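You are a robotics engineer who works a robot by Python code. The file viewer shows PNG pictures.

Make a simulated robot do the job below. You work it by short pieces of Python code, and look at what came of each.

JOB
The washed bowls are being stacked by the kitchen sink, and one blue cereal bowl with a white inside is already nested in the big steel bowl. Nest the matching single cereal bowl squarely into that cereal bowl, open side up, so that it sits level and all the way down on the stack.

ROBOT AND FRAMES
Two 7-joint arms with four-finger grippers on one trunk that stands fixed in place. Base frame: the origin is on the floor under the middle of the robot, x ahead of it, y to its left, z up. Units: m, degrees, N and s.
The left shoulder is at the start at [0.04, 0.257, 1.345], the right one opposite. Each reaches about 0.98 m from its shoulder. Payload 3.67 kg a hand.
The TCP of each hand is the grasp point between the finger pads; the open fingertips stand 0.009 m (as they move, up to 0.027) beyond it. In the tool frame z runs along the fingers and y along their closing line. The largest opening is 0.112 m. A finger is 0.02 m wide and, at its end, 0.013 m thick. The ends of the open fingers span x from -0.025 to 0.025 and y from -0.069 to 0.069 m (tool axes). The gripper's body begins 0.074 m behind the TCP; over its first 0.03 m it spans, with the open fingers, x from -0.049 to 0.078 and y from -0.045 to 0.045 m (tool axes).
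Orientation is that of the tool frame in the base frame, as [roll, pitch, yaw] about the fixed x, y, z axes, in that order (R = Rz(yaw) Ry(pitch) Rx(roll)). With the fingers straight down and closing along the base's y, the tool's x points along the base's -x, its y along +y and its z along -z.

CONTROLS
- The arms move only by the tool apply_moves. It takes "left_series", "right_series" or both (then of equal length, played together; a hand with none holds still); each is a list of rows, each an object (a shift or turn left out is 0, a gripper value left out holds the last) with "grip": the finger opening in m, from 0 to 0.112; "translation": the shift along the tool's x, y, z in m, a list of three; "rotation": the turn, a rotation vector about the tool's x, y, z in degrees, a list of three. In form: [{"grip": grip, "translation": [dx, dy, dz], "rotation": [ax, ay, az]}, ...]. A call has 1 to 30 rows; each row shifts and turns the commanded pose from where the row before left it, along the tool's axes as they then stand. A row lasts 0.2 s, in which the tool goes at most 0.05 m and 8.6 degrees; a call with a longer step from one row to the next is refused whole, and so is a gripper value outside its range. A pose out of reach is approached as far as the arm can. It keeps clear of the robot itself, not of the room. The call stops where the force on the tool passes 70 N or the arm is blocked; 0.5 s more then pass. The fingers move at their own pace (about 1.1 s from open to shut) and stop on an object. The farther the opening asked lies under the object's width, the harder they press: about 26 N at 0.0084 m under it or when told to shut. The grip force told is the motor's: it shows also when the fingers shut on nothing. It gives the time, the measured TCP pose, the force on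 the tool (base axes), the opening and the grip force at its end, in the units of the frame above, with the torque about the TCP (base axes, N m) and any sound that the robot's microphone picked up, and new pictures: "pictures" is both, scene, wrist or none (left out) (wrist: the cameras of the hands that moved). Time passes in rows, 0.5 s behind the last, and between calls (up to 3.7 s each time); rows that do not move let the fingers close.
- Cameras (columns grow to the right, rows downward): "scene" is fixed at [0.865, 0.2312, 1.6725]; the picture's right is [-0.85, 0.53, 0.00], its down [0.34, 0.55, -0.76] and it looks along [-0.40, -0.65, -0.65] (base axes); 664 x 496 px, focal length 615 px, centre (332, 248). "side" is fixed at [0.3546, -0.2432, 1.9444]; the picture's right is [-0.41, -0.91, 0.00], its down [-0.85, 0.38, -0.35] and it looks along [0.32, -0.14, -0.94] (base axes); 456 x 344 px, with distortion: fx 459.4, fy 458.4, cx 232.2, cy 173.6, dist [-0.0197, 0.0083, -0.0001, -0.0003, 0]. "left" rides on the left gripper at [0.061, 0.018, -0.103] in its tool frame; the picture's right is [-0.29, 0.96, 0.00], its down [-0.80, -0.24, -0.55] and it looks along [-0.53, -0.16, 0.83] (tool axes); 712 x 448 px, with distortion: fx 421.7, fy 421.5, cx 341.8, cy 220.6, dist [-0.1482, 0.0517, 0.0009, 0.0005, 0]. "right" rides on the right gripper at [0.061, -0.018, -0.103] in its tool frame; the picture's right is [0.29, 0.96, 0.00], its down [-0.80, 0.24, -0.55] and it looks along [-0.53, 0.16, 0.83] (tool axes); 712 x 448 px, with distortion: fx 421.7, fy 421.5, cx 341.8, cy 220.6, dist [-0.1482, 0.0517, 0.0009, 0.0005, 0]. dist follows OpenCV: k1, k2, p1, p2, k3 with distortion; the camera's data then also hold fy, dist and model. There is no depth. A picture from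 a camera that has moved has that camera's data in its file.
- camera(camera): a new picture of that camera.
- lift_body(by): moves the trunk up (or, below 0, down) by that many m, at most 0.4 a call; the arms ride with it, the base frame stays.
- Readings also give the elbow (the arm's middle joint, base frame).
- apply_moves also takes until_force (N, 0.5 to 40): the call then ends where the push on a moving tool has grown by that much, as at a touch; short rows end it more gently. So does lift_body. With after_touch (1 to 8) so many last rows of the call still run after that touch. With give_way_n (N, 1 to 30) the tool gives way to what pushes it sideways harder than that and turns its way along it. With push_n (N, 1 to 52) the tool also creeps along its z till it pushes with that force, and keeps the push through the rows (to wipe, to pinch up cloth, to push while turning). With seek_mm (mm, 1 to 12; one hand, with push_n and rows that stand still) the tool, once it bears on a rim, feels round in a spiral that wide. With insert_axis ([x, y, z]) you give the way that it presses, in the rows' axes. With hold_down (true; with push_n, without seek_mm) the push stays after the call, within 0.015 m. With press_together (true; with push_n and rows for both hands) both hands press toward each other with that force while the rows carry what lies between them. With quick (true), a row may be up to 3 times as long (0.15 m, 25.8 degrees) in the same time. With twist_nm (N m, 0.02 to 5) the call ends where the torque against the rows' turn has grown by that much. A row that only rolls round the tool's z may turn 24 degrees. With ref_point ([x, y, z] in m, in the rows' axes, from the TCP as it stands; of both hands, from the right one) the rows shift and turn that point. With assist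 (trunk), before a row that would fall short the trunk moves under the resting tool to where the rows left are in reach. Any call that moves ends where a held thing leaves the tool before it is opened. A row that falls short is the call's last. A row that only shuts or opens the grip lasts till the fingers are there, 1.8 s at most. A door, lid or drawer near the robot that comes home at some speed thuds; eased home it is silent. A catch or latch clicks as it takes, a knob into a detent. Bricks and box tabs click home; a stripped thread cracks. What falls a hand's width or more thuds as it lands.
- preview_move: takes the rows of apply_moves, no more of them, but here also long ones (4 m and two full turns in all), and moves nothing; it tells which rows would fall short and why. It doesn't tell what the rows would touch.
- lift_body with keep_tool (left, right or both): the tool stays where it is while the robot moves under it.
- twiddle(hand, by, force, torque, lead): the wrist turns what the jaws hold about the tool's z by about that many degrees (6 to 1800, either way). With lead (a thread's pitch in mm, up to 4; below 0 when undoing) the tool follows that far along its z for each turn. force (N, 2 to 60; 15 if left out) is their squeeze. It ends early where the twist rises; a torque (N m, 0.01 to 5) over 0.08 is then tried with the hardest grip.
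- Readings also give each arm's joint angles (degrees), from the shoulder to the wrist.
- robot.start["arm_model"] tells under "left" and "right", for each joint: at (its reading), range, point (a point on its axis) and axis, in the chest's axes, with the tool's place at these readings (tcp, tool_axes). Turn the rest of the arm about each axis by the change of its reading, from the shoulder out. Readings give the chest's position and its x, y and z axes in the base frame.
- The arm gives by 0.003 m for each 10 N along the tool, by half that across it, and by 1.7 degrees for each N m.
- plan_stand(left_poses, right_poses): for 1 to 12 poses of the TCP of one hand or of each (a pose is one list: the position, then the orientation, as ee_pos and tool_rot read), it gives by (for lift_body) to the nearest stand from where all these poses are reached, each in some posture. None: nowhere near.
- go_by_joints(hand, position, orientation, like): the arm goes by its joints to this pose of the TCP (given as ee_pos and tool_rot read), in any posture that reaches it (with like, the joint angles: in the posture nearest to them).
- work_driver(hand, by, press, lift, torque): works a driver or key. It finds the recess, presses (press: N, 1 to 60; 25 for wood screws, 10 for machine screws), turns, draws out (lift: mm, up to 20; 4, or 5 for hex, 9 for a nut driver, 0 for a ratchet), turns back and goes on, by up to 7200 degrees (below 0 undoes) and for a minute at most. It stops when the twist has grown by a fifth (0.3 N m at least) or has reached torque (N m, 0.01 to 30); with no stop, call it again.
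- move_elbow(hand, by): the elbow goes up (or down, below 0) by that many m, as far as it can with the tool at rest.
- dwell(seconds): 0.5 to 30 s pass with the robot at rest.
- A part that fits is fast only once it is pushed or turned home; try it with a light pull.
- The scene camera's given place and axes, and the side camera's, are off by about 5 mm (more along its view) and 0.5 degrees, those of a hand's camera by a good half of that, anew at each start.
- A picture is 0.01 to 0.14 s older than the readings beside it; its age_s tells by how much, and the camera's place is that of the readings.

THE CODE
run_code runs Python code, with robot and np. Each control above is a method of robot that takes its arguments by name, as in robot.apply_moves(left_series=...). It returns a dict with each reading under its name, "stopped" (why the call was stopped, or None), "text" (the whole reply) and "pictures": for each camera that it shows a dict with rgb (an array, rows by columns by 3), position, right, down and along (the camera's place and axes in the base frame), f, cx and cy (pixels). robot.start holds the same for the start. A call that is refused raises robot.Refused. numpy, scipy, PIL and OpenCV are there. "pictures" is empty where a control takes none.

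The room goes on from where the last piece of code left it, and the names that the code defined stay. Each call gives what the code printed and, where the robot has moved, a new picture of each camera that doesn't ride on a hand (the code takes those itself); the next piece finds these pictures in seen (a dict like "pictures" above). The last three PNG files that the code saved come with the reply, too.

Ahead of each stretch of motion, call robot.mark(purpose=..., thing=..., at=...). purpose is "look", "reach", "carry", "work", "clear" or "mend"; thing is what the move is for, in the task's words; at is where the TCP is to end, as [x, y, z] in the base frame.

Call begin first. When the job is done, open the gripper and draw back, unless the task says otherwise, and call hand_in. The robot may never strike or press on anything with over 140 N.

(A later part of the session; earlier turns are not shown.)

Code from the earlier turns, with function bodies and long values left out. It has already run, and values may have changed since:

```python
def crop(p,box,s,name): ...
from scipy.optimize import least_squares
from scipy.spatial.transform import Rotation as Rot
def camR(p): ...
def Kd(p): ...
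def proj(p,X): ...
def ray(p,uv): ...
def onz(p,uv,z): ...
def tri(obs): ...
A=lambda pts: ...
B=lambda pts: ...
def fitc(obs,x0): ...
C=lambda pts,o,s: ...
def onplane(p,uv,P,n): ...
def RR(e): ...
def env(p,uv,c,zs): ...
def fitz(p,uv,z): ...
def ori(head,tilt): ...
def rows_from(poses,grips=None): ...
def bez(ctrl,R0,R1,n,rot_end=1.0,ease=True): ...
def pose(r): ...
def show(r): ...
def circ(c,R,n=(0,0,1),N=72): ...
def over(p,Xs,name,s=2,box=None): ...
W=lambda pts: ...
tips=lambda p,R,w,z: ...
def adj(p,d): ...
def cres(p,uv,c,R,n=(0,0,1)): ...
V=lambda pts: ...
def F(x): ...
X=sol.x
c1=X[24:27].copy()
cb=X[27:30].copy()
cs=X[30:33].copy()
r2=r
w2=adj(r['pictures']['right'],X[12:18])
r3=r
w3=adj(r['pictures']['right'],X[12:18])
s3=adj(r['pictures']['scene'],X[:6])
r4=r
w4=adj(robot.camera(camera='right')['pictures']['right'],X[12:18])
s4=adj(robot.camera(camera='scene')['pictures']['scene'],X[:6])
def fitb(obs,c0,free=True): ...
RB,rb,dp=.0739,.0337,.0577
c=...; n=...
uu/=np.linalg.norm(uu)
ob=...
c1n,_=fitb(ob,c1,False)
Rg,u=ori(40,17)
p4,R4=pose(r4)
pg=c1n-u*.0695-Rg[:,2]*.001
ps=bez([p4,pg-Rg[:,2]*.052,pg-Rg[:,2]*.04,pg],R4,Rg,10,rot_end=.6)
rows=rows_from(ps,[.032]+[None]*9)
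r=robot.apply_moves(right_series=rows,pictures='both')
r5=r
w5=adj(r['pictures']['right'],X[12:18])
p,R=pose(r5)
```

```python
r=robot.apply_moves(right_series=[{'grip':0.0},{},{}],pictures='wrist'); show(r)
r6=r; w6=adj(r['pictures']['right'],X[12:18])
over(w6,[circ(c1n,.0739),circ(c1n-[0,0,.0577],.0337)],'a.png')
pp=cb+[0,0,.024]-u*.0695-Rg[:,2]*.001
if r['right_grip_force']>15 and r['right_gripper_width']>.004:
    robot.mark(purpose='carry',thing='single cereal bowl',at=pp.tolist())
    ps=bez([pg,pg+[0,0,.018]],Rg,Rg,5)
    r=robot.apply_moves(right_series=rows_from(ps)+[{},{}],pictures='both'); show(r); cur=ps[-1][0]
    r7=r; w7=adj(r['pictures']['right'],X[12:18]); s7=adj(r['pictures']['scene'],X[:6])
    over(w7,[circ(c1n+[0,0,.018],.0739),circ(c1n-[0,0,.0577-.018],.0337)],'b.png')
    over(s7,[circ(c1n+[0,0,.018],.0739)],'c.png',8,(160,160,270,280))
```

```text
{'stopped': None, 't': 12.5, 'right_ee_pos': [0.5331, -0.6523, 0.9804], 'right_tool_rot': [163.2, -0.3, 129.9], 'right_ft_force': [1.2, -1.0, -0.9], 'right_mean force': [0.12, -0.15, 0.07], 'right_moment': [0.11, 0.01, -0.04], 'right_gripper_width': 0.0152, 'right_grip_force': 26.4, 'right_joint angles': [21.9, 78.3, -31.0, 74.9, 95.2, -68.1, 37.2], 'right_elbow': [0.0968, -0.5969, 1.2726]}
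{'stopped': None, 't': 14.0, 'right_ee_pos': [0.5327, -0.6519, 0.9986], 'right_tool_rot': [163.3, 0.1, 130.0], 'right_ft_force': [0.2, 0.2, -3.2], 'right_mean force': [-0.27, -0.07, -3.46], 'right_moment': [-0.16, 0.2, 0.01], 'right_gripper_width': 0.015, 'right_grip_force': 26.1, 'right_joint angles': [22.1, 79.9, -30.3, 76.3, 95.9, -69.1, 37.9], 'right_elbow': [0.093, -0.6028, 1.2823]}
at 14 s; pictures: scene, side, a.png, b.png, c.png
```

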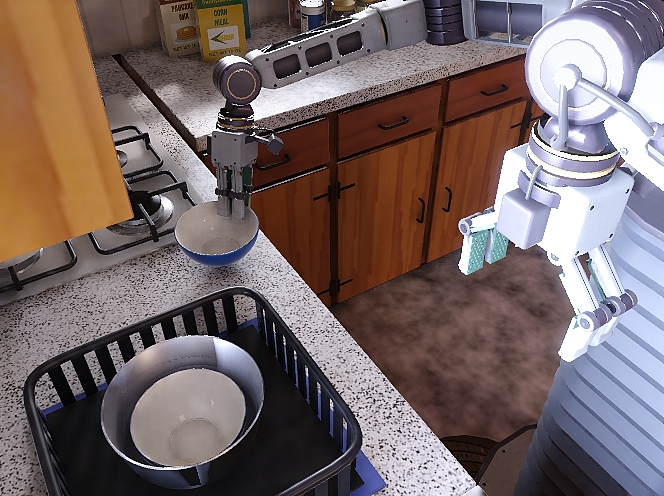

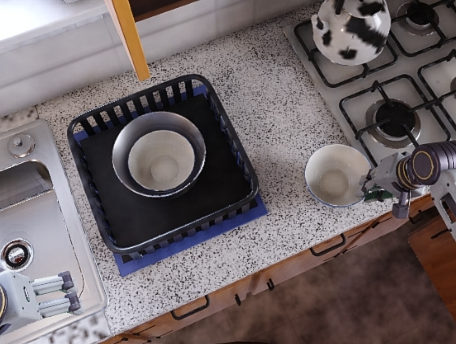

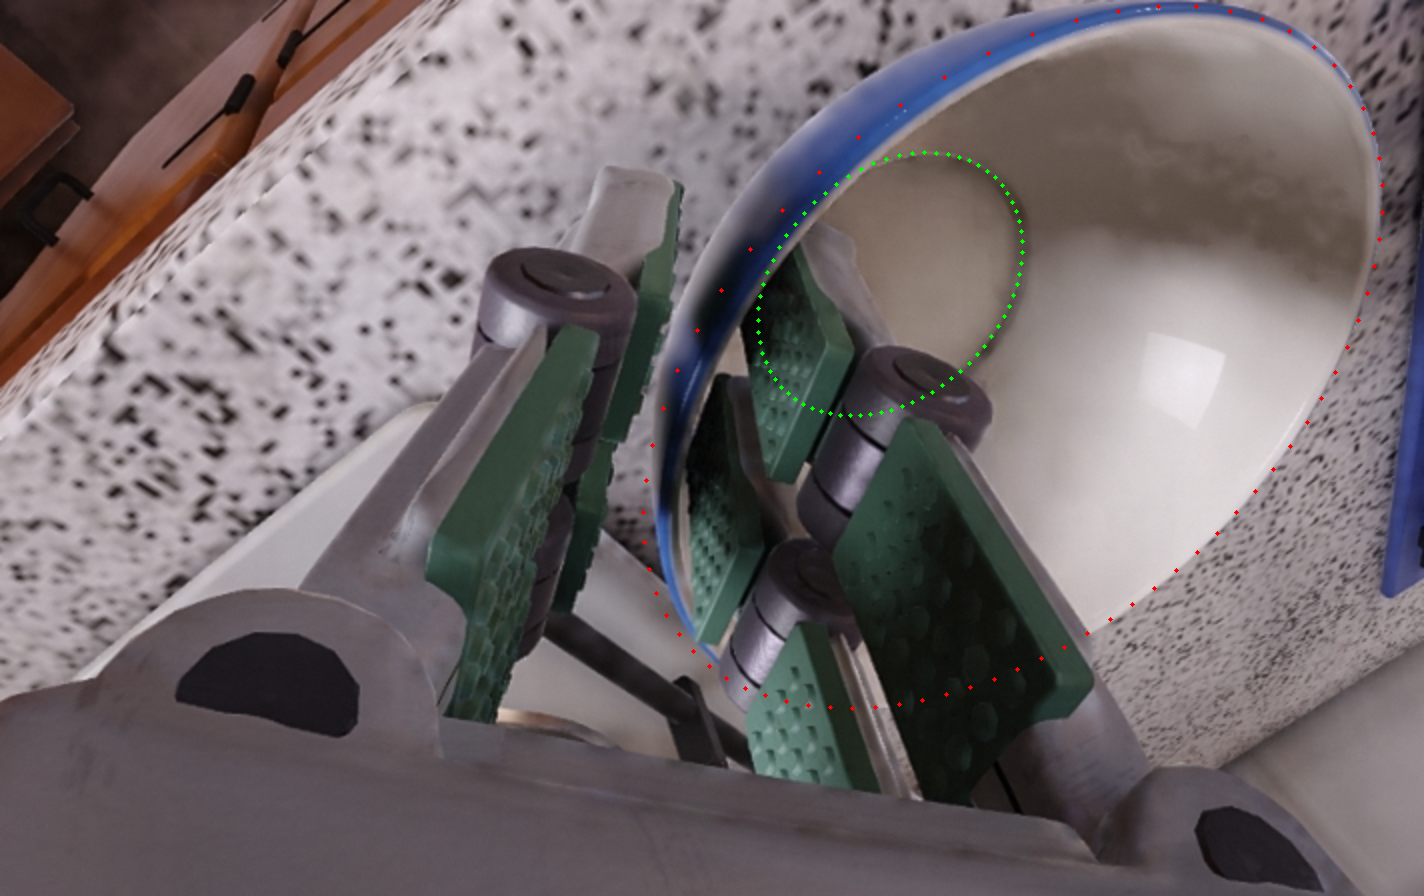

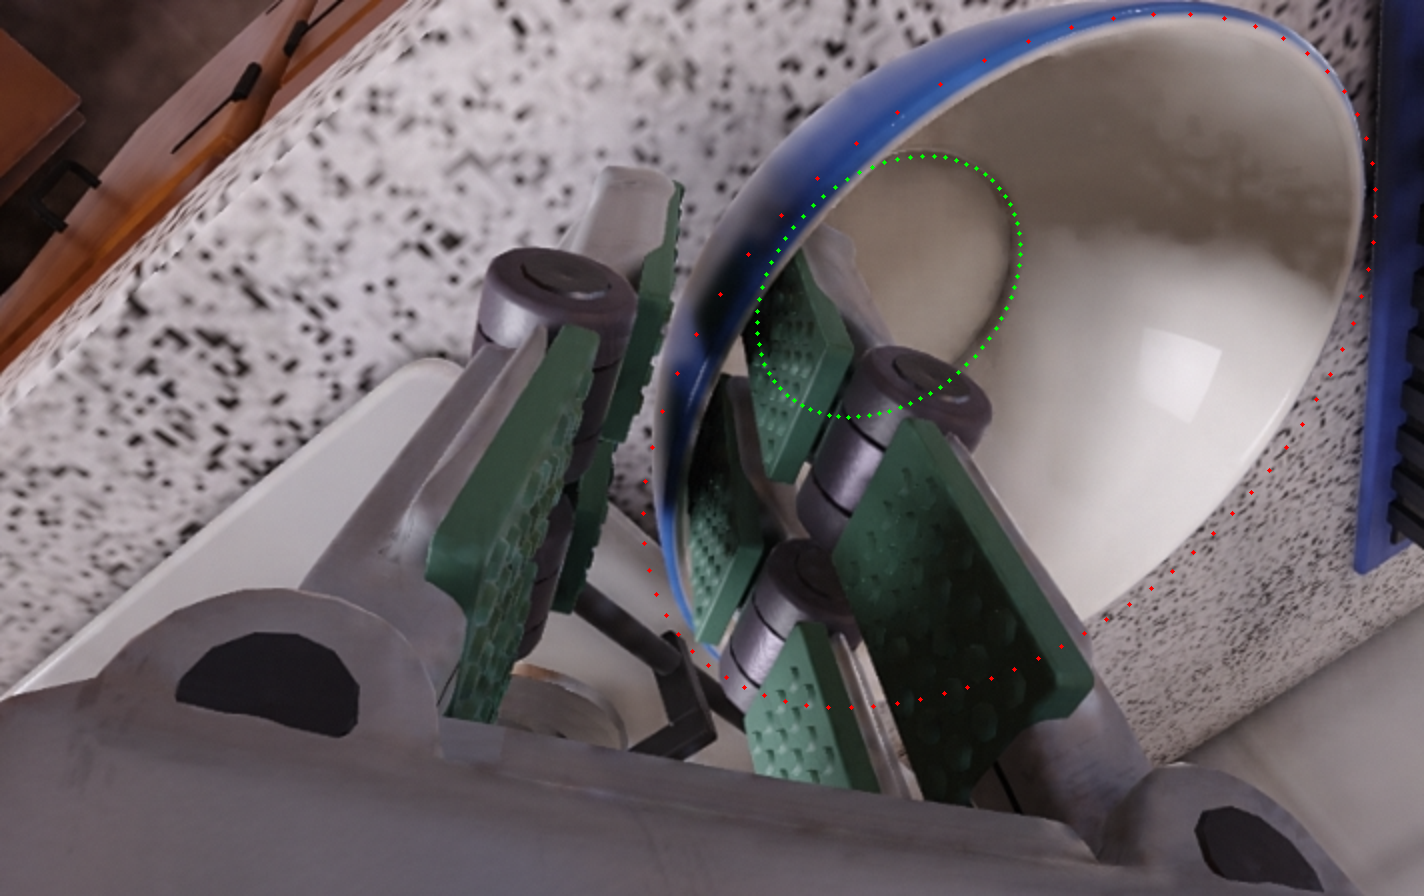

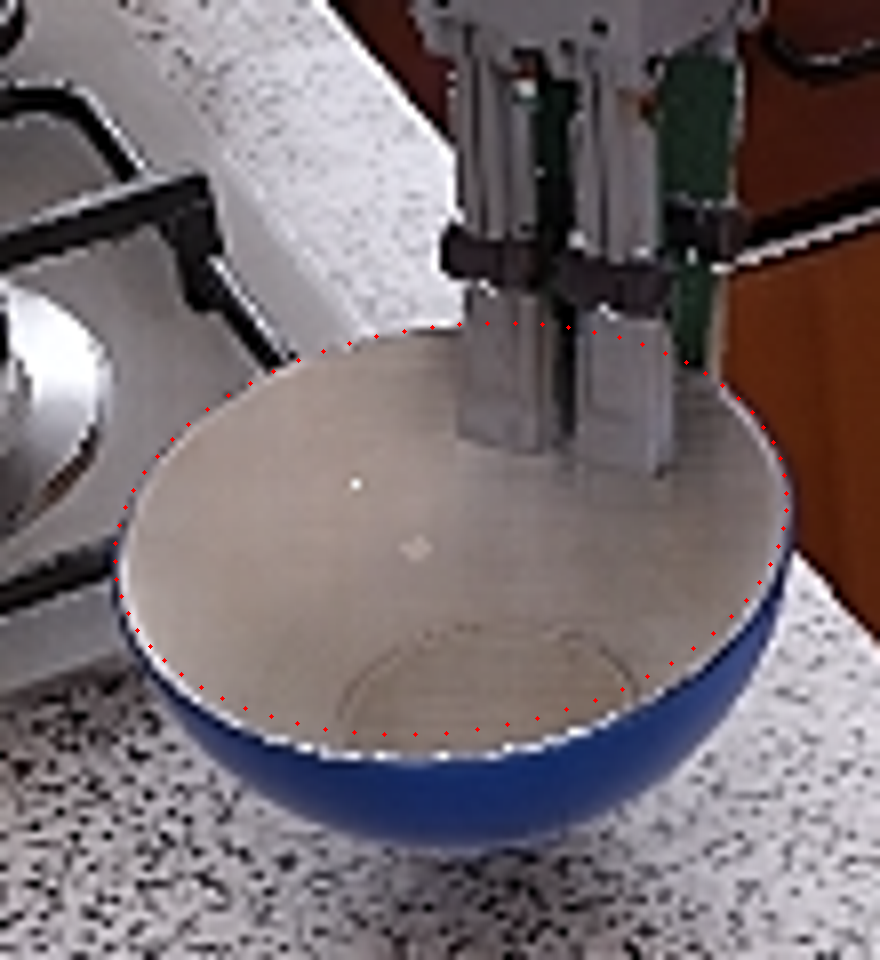

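```python
ob7=[(w7,W([(1250,12),(1322,55),(1364,170),(1342,320),(1275,450),(1180,555),(1090,622),(663,500),(678,600)]),RB,0),
 (w7,W([(765,275),(830,190),(920,112),(1050,42)]),RB-.003,0),
 (w7,W([(905,148),(975,172),(1012,245),(990,320),(955,362)]),rb,dp),
 (s7,C([(112,570),(170,440),(300,360),(430,328),(730,388),(794,510),(740,640),(600,730),(420,760),(210,720)],(160,160),8),RB,0)]
c,n=fitb(ob7,c1n+[0,0,.016]); p7,R7=pose(r7)
ct=(c-p7)@R7; nt=n@R7; print('in tool',ct,nt)
Rc,u=ori(40,18)
hov=np.r_[cb[:2],1.112]-Rc@ct
robot.mark(purpose='carry',thing='single cereal bowl',at=(np.r_[cb[:2],1.022]-Rc@ct).tolist())
ps=bez([cur,cur+[0,0,.15],np.r_[(cur*.7+hov*.3)[:2],1.16],hov+[0,0,.07],hov],Rg,Rc,22)
print(np.array([p+R@ct for p,R in ps])[::2])
r=robot.apply_moves(right_series=rows_from(ps),pictures='both'); show(r); cur=hov; print(hov)
r8=r; w8=adj(r['pictures']['right'],X[12:18]); s8=adj(r['pictures']['scene'],X[:6]); p8,R8=pose(r8)
over(w8,[circ(p8+R8@ct,RB,R8@nt),circ(cb,RB),circ(cs,.1003)],'a.png')
over(s8,[circ(p8+R8@ct,RB,R8@nt),circ(cb,RB),circ(cs,.1003)],'b.png',4,(70,230,300,496))
```

```text
centre [ 0.5872 -0.6032  0.9951] n [-0.0001  0.0456  0.999 ] tilt 2.6 along u 1.7 rms 1.13
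in tool [0.0023 0.069  0.0243] [ 0.0332  0.3151 -0.9485]
[[ 0.5883 -0.6023  0.9946]
 [ 0.5885 -0.602   1.0062]
 [ 0.5905 -0.5983  1.0375]
 [ 0.6    -0.5813  1.0802]
 [ 0.6216 -0.5423  1.1172]
 [ 0.6512 -0.489   1.1398]
 [ 0.6834 -0.4311  1.1513]
 [ 0.7149 -0.3744  1.1549]
 [ 0.7431 -0.3235  1.1517]
 [ 0.7654 -0.2834  1.1412]
 [ 0.7776 -0.2615  1.123 ]
 [ 0.779  -0.259   1.112 ]]
{'stopped': None, 't': 18.7, 'right_ee_pos': [0.7222, -0.3087, 1.1142], 'right_tool_rot': [162.2, 0.3, 130.5], 'right_ft_force': [1.1, 0.6, -3.3], 'right_moment': [-0.17, 0.17, -0.02], 'right_gripper_width': 0.0153, 'right_grip_force': 25.5, 'right_joint angles': [59.0, 40.2, -42.6, 76.5, 65.2, -90.4, 72.1], 'right_elbow': [0.2958, -0.4674, 1.2207]}
[ 0.7244 -0.3077  1.1138]
at 19 s; pictures: scene, side, a.png, b.png
```

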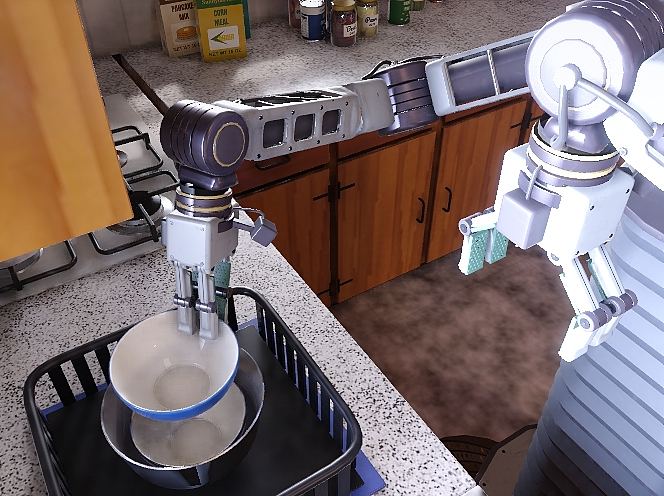

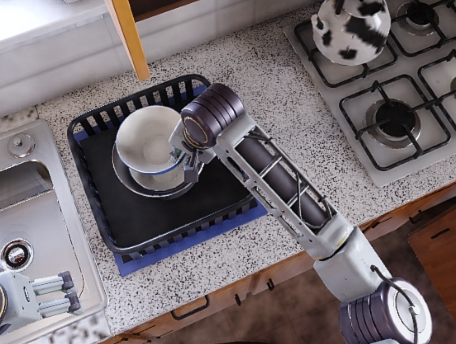

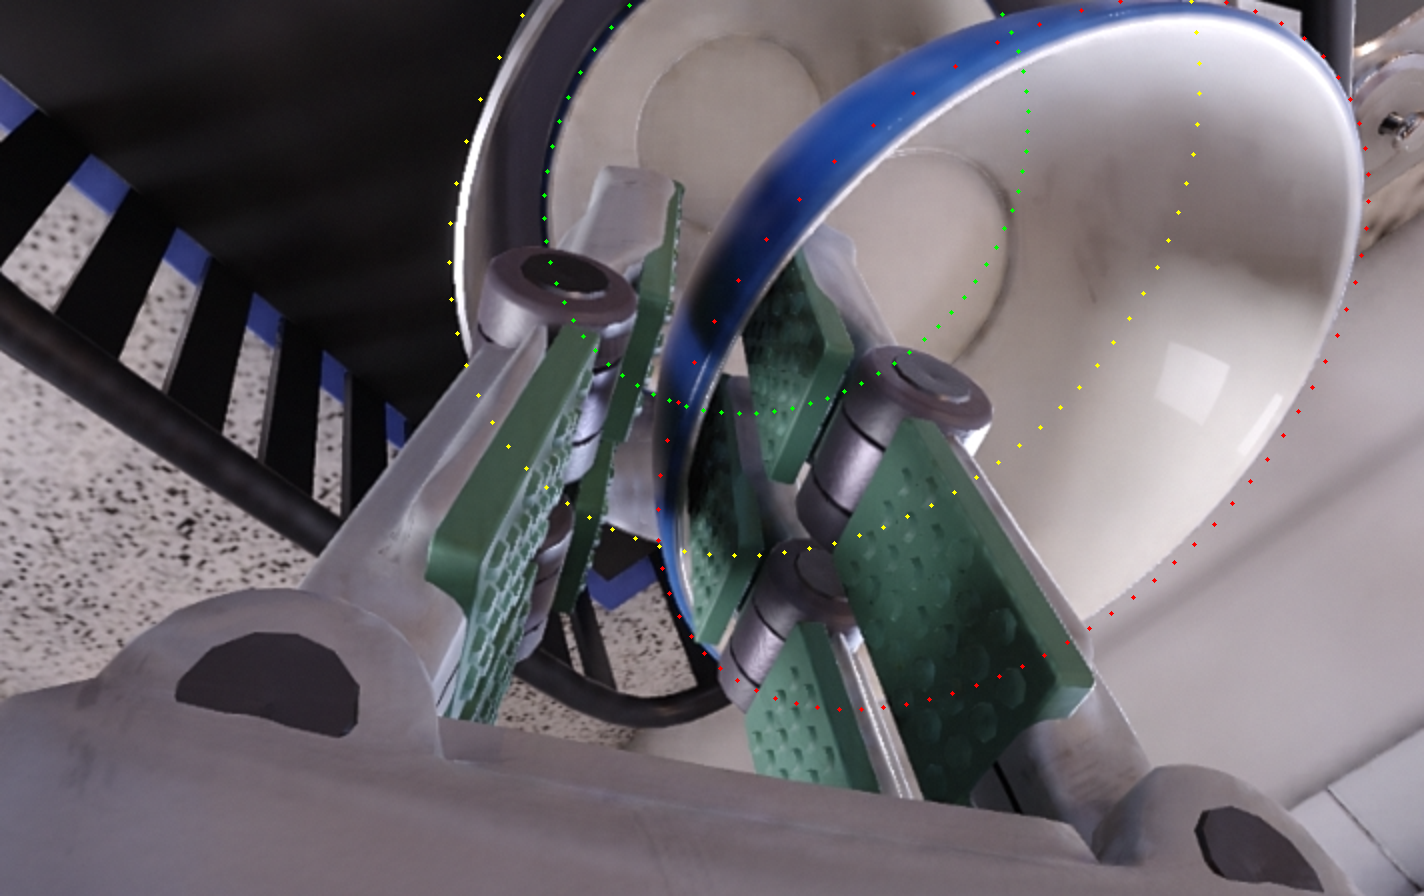

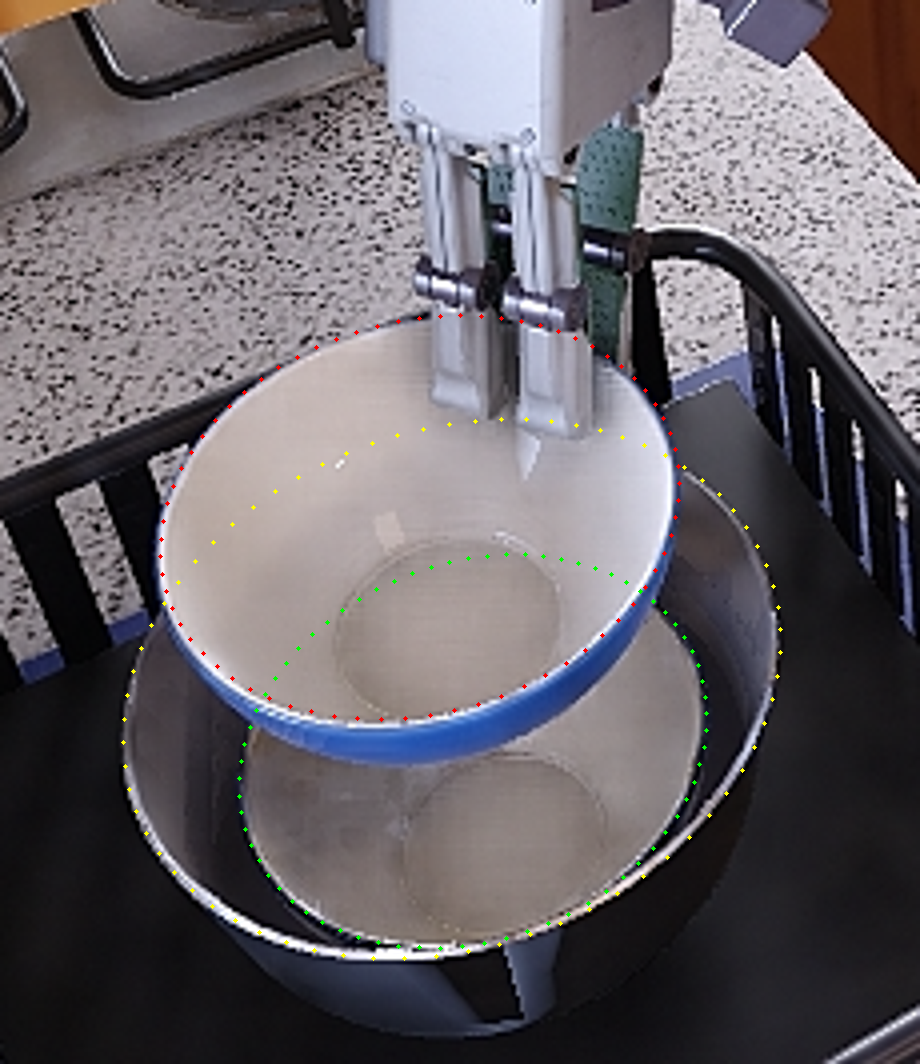

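```python
d8=adj(seen['side'],X[6:12])
over(d8,[circ(p8+R8@ct,RB,R8@nt),circ(cb,RB),circ(cs,.1003)],'a.png',10,(100,95,220,210))
S8=lambda pts:C(pts,(70,230),4)
obw=[(w8,W([(1250,11),(1322,55),(1363,170),(1340,320),(1273,450),(1178,553),(1088,620),(663,500),(678,600)]),RB,0),
 (w8,W([(765,278),(830,192),(920,112),(1050,41)]),RB-.003,0),
 (w8,W([(905,147),(975,172),(1012,245),(990,320),(955,362)]),rb,dp)]
obs=[(s8,S8([(156,570),(195,440),(300,352),(425,313),(625,372),(680,480),(630,615),(520,697),(380,727),(230,690)]),RB,0),(s8,S8([(335,645),(380,570),(470,538),(535,560),(560,610),(370,710)]),rb,dp)]
print(p8+R8@ct,R8@nt)
fitb(obw,p8+R8@ct);fitb(obs,p8+R8@ct);c8,n8=fitb(obw+obs,p8+R8@ct)
print('lower by wrist')
fitb([(w8,W([(625,3),(575,72),(548,150),(544,220),(1000,8)]),RB,0),(w8,W([(637,135),(670,62),(745,33),(800,60),(820,100),(700,222)]),rb,dp)],cb,False)
```

```text
[ 0.7764 -0.2595  1.1121] [-0.0174  0.0358  0.9992]
centre [ 0.7768 -0.2588  1.1109] n [-0.0126  0.0385  0.9992] tilt 2.3 along u 0.9 rms 1.19
centre [ 0.7792 -0.2491  1.1226] n [-0.0147  0.0312  0.9994] tilt 2.0 along u 0.5 rms 0.51
centre [ 0.777  -0.2587  1.1108] n [-0.014   0.0398  0.9991] tilt 2.4 along u 0.9 rms 1.15
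lower by wrist
centre [ 0.7785 -0.259   0.996 ] n [0. 0. 1.] tilt 0.0 along u 0.0 rms 0.89
at 19 s; pictures: a.png
```

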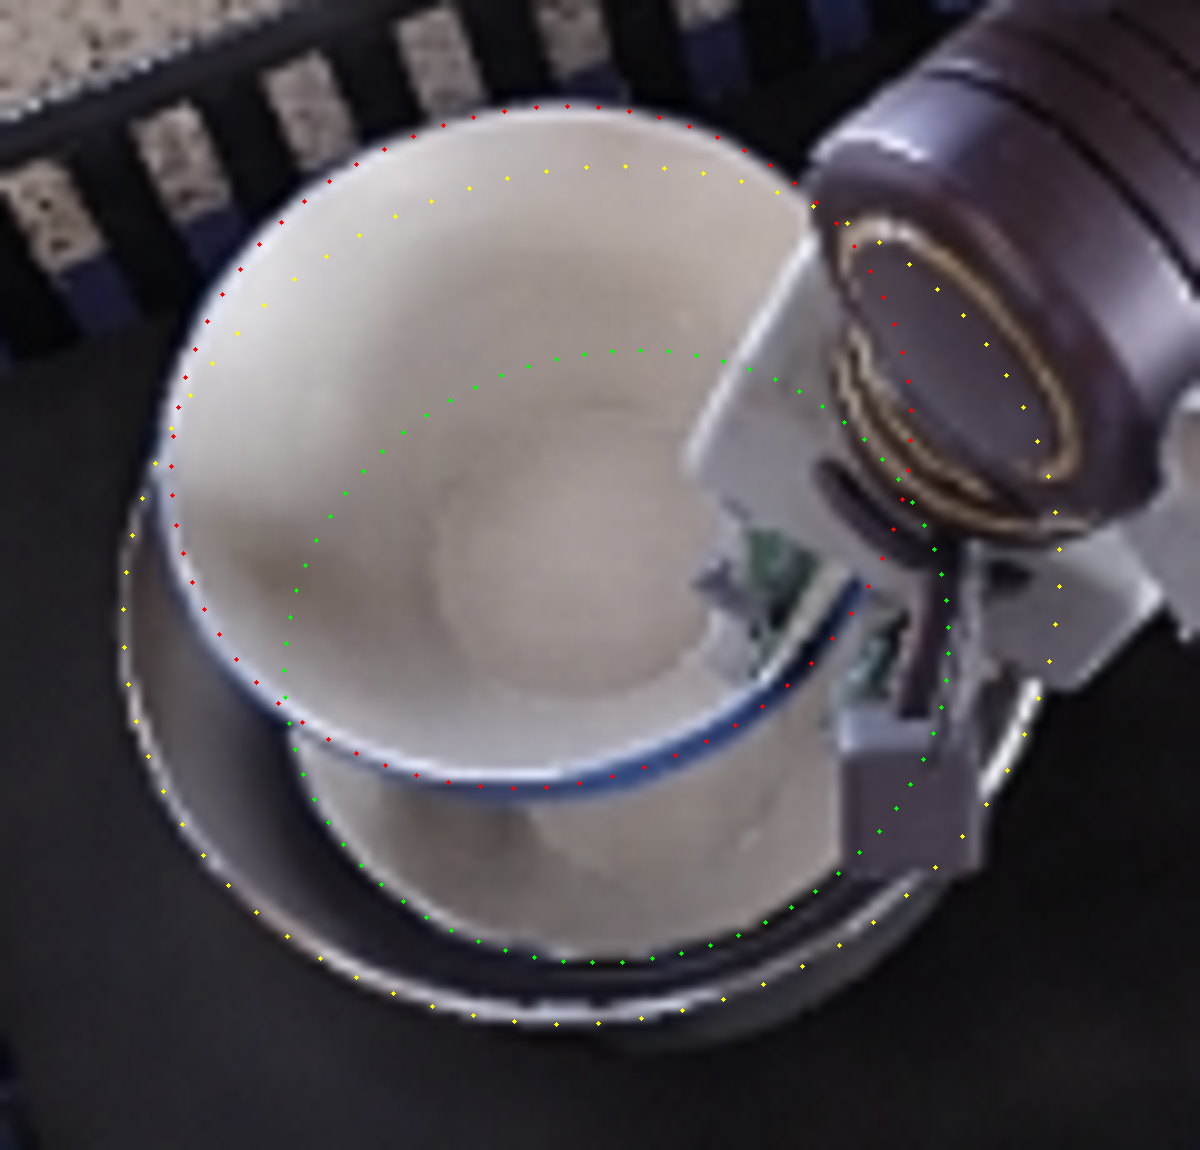

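```python
v=np.array([-u[1],u[0],0])
n8c=n8-v*.015; n8c/=np.linalg.norm(n8c)
ntg=np.array([0,0,1.])+u*np.tan(np.radians(2.5)); ntg/=np.linalg.norm(ntg)
dR=Rot.from_rotvec(np.cross(n8c,ntg)).as_matrix()
ct=(c8-p8)@R8; nt=n8c@R8
Rp=dR@R8
ctr=np.array([.7785,-.2592,0])+u*.0012
pa=ctr+[0,0,1.046]-Rp@ct; pb=ctr+[0,0,1.018]-Rp@ct
robot.mark(purpose='carry',thing='single cereal bowl',at=pb.tolist())
r=robot.apply_moves(right_series=rows_from(bez([p8,pa],R8,Rp,7))); show(r)
r=robot.apply_moves(right_series=rows_from(bez([pa,pb],Rp,Rp,14,ease=False)),until_force=2.0,pictures='both'); show(r)
r9=r; w9=adj(r['pictures']['right'],X[12:18]); s9=adj(r['pictures']['scene'],X[:6]); p9,R9=pose(r9); print('centre',p9+R9@ct)
over(w9,[circ(p9+R9@ct,RB,R9@nt),circ(cb,RB),circ(cs,.1003)],'a.png')
over(s9,[circ(p9+R9@ct,RB,R9@nt),circ(cb,RB),circ(cs,.1003)],'b.png',5,(80,290,290,496))
```

```text
{'stopped': None, 't': 20.5, 'right_ee_pos': [0.7262, -0.3073, 1.0492], 'right_tool_rot': [163.4, -1.2, 130.0], 'right_ft_force': [-0.6, 1.0, -3.2], 'right_moment': [-0.16, 0.18, 0.01], 'right_gripper_width': 0.0153, 'right_grip_force': 25.8, 'right_joint angles': [55.5, 38.2, -43.5, 72.3, 63.8, -86.3, 70.1], 'right_elbow': [0.2917, -0.4584, 1.2018]}
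{'stopped': "stopped in row 4 (right hand): the force on the tool changed by as much as was asked; the commanded pose now lies on the row's line, as far along as the tool got", 't': 21.8, 'right_ee_pos': [0.7252, -0.3072, 1.0472], 'right_tool_rot': [163.4, -1.3, 129.9], 'right_ft_force': [0.5, 0.8, -3.4], 'right_moment': [-0.13, 0.17, -0.01], 'right_gripper_width': 0.0153, 'right_grip_force': 25.8, 'right_joint angles': [55.2, 38.2, -43.5, 72.3, 63.6, -86.0, 70.1], 'right_elbow': [0.2898, -0.4569, 1.2003]}
centre [ 0.7803 -0.2577  1.0423]
at 22 s; pictures: scene, side, a.png, b.png
```

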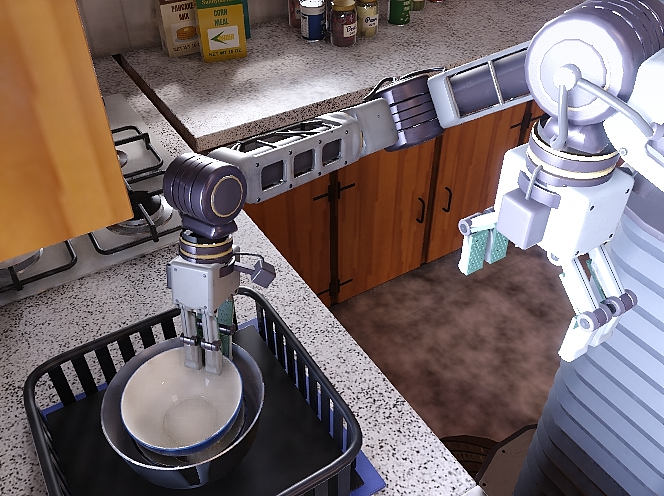

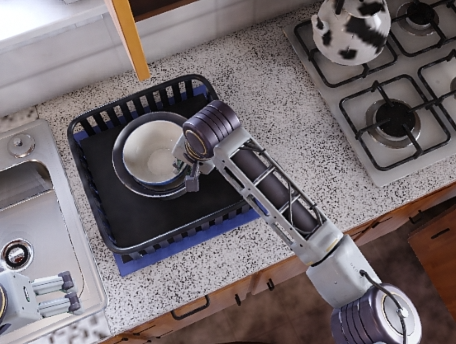

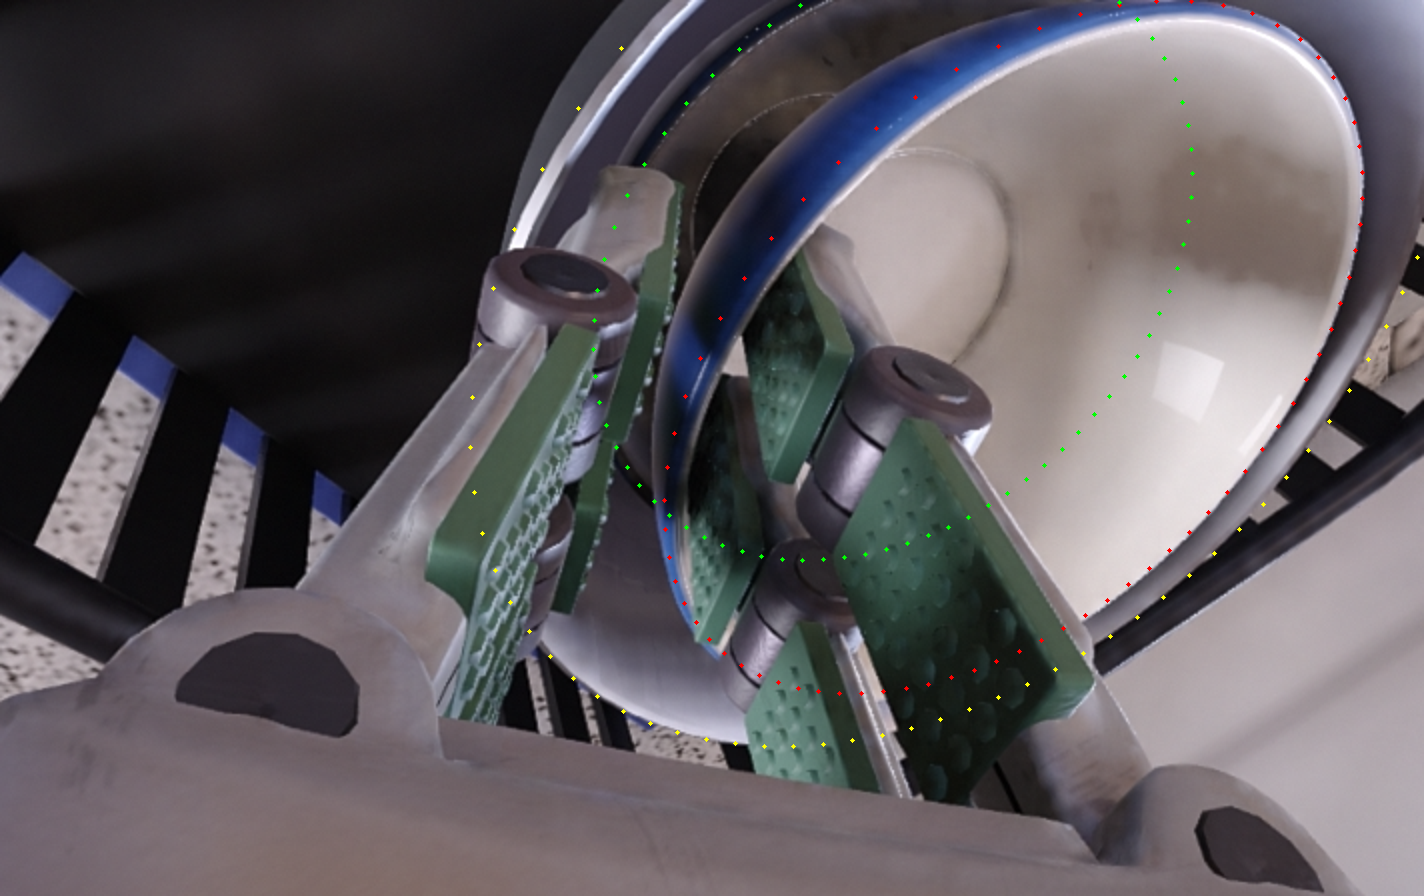

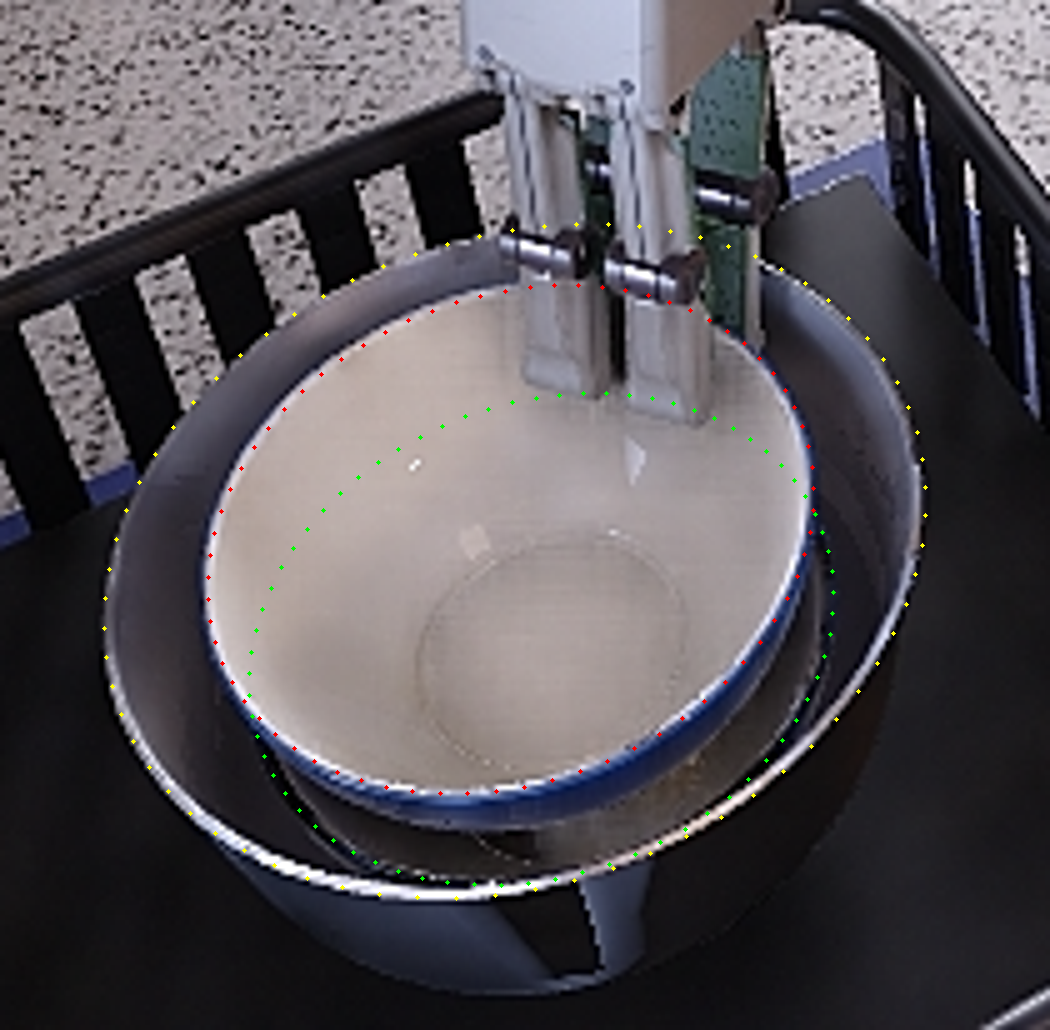

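```python
r=robot.apply_moves(right_series=rows_from(bez([p9,p9-[0,0,.022]],Rp,Rp,11,ease=False)),until_force=3.5,pictures='both'); show(r)
def look(r):
    w=adj(r['pictures']['right'],X[12:18]); s=adj(r['pictures']['scene'],X[:6]); p,R=pose(r); print('centre',p+R@ct)
    over(w,[circ(p+R@ct,RB,R@nt),circ(cb,RB),circ(cs,.1003)],'a.png')
    over(s,[circ(p+R@ct,RB,R@nt),circ(cb,RB),circ(cs,.1003)],'b.png',5,(80,290,290,496))
    return w,s,p,R
r10=r; w10,s10,p10,R10=look(r)
```

```text
{'stopped': "stopped in row 9 (right hand): the force on the tool changed by as much as was asked; the commanded pose now lies on the row's line, as far along as the tool got", 't': 24.0, 'right_ee_pos': [0.7254, -0.3054, 1.0349], 'right_tool_rot': [163.6, -1.1, 130.0], 'right_ft_force': [2.0, 0.8, -2.4], 'right_moment': [-0.16, 0.19, 0.04], 'right_gripper_width': 0.0153, 'right_grip_force': 25.7, 'right_joint angles': [54.3, 37.9, -43.6, 71.8, 63.2, -85.0, 69.8], 'right_elbow': [0.2906, -0.455, 1.1929]}
centre [ 0.7804 -0.2559  1.0298]
at 24 s; pictures: scene, side, a.png, b.png
```

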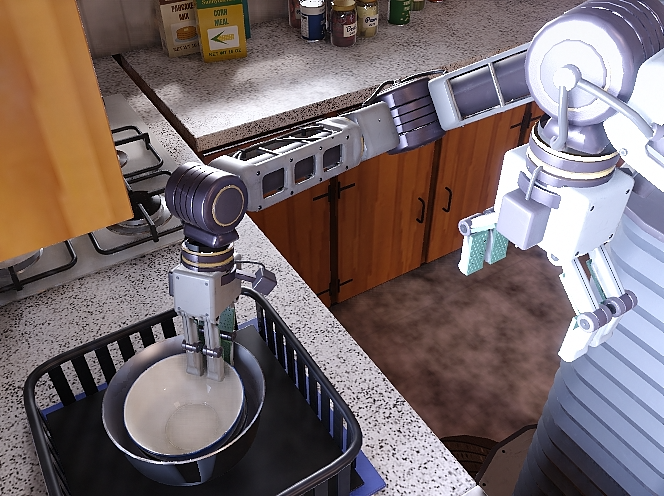

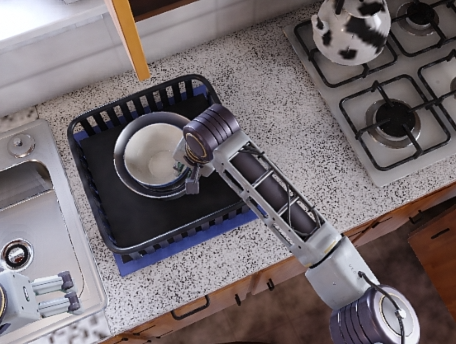

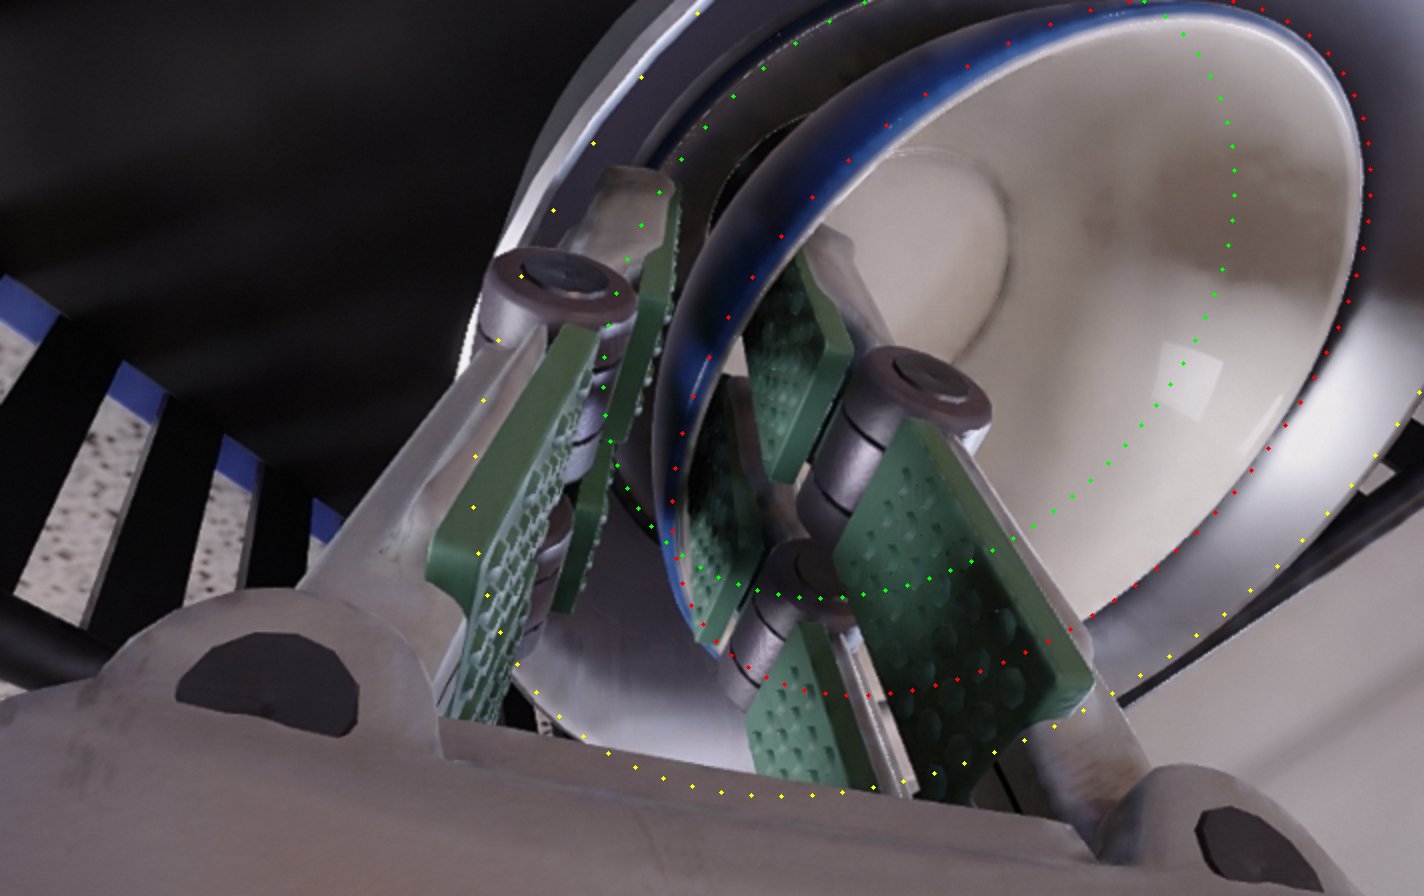

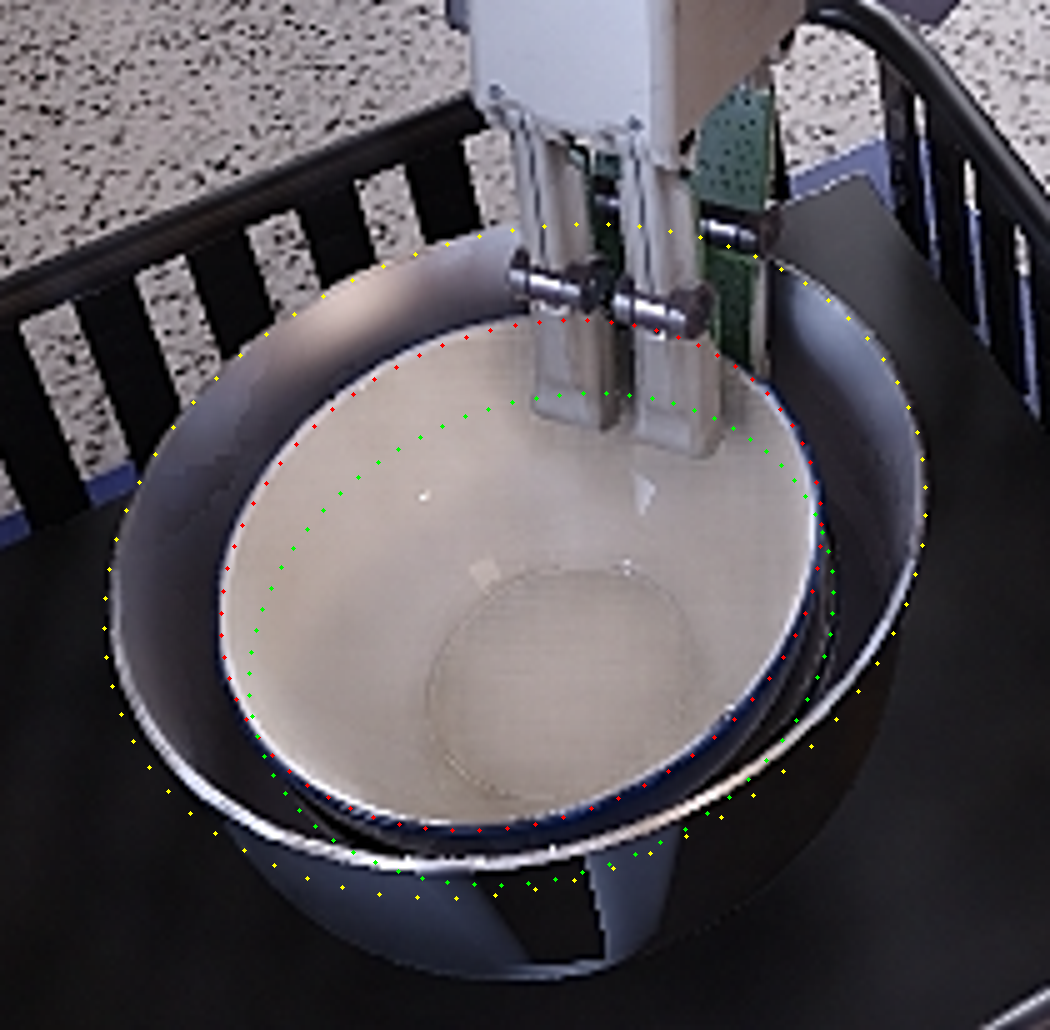

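```python
S5=lambda pts:C(pts,(80,290),5)
d10=adj(seen['side'],X[6:12])
over(d10,[circ(p10+R10@ct,RB,R10@nt),circ(cb,RB),circ(cs,.1003)],'a.png',10,(100,95,220,210))
print('steel')
fitb([(s10,S5([(110,600),(140,480),(250,348),(400,258),(500,230),(800,275),(880,355),(925,480),(890,630),(790,755),(630,845),(440,872),(250,835),(145,730)]),.1003,0),
 (w10,W([(457,375),(478,295),(505,235),(600,105),(690,5),(512,685),(560,728)]),.1003,0)],cs)
print('held')
fitb([(s10,S5([(217,620),(250,505),(350,385),(480,322),(765,385),(822,510),(780,675),(650,788),(460,835),(290,778)]),RB,0),(s10,S5([(427,705),(470,610),(575,568),(660,592),(700,660),(480,790)]),rb,dp)]+[(w10,)+o[1:] for o in obw],p10+R10@ct)
```

```text
steel
centre [ 0.7777 -0.2637  1.0352] n [ 0.0233 -0.0324  0.9992] tilt 2.3 along u -0.2 rms 1.35
held
centre [ 0.7797 -0.2571  1.0301] n [0.018  0.034  0.9993] tilt 2.2 along u 2.0 rms 1.27
at 24 s; pictures: a.png
```

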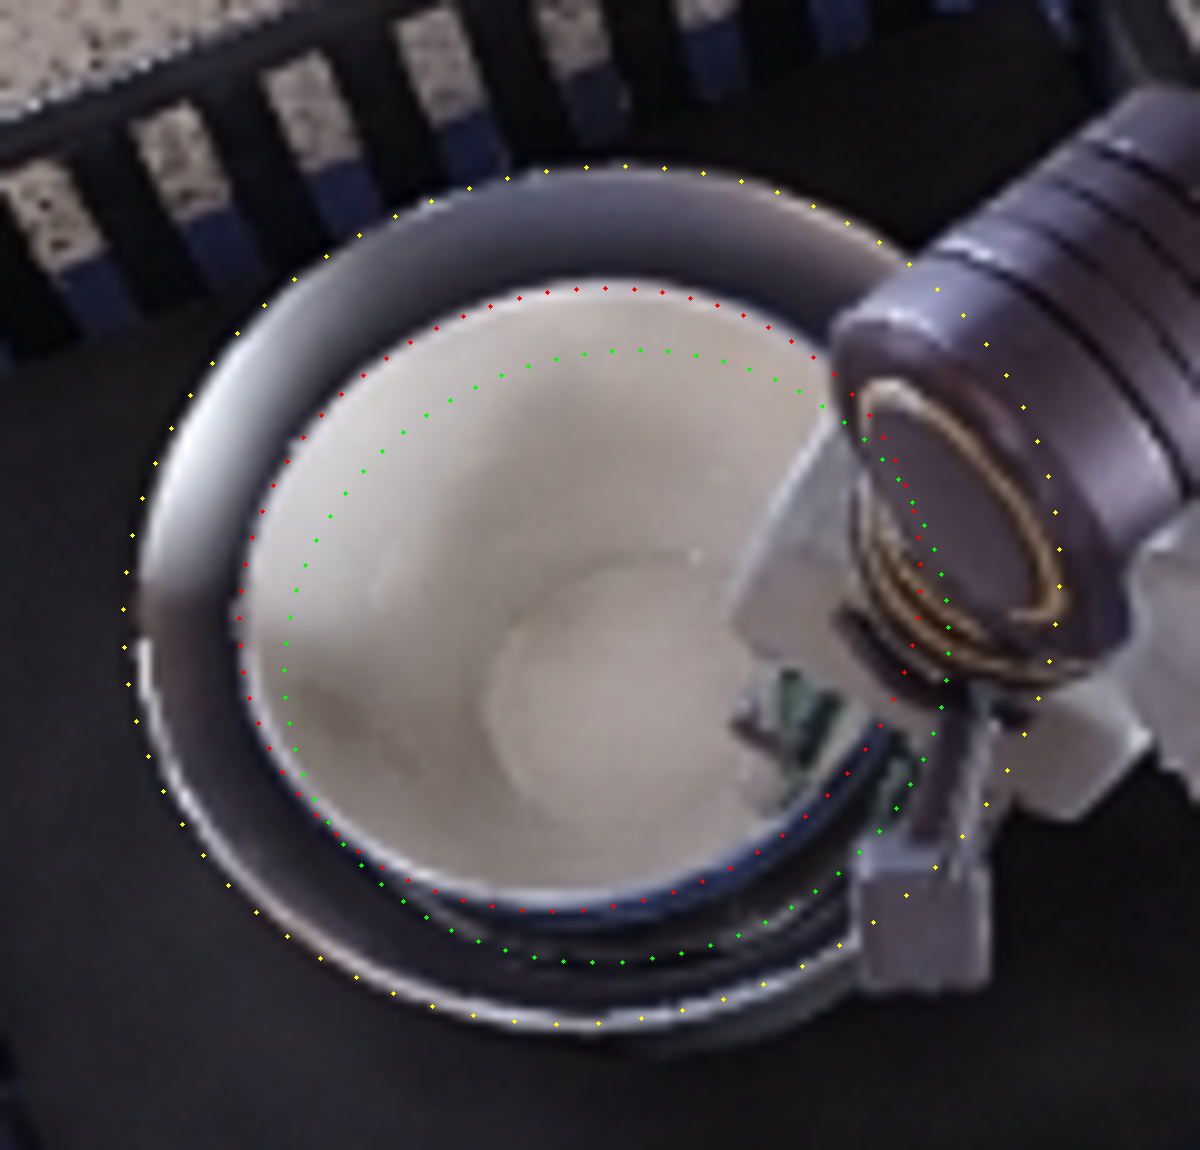

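```python
Rq=Rot.from_rotvec(v*np.radians(1.5)).as_matrix()@Rp
print(np.degrees(np.arcsin(Rq[:,2]@u)),np.degrees(np.arcsin(Rp[:,2]@u)))
pq=p10+u*.003+[0,0,.003]-v*.0007
robot.mark(purpose='carry',thing='single cereal bowl',at=pq.tolist())
rows=rows_from(bez([p10,pq],Rp,Rq,3,ease=False))+[{'grip':.020},{},{}]
r=robot.apply_moves(right_series=rows,pictures='both'); show(r); print([l for l in r['text'].split('\n') if 'sound' in l or 'heard' in l])
r11=r; w11,s11,p11,R11=look(r)
```

```text
14.655159637309255 16.15481279372453
{'stopped': None, 't': 25.5, 'right_ee_pos': [0.7279, -0.3058, 1.0385], 'right_tool_rot': [165.1, -1.4, 130.0], 'right_ft_force': [-0.1, -0.9, -0.8], 'right_mean force': [-0.81, -0.58, 0.04], 'right_moment': [-0.04, 0.0, -0.01], 'right_gripper_width': 0.0206, 'right_grip_force': 0.2, 'right_joint angles': [56.0, 36.6, -44.4, 69.7, 62.7, -86.8, 69.5], 'right_elbow': [0.2988, -0.4461, 1.1987]}
[]
centre [ 0.7828 -0.2563  1.0314]
at 26 s; pictures: scene, side, a.png, b.png
```

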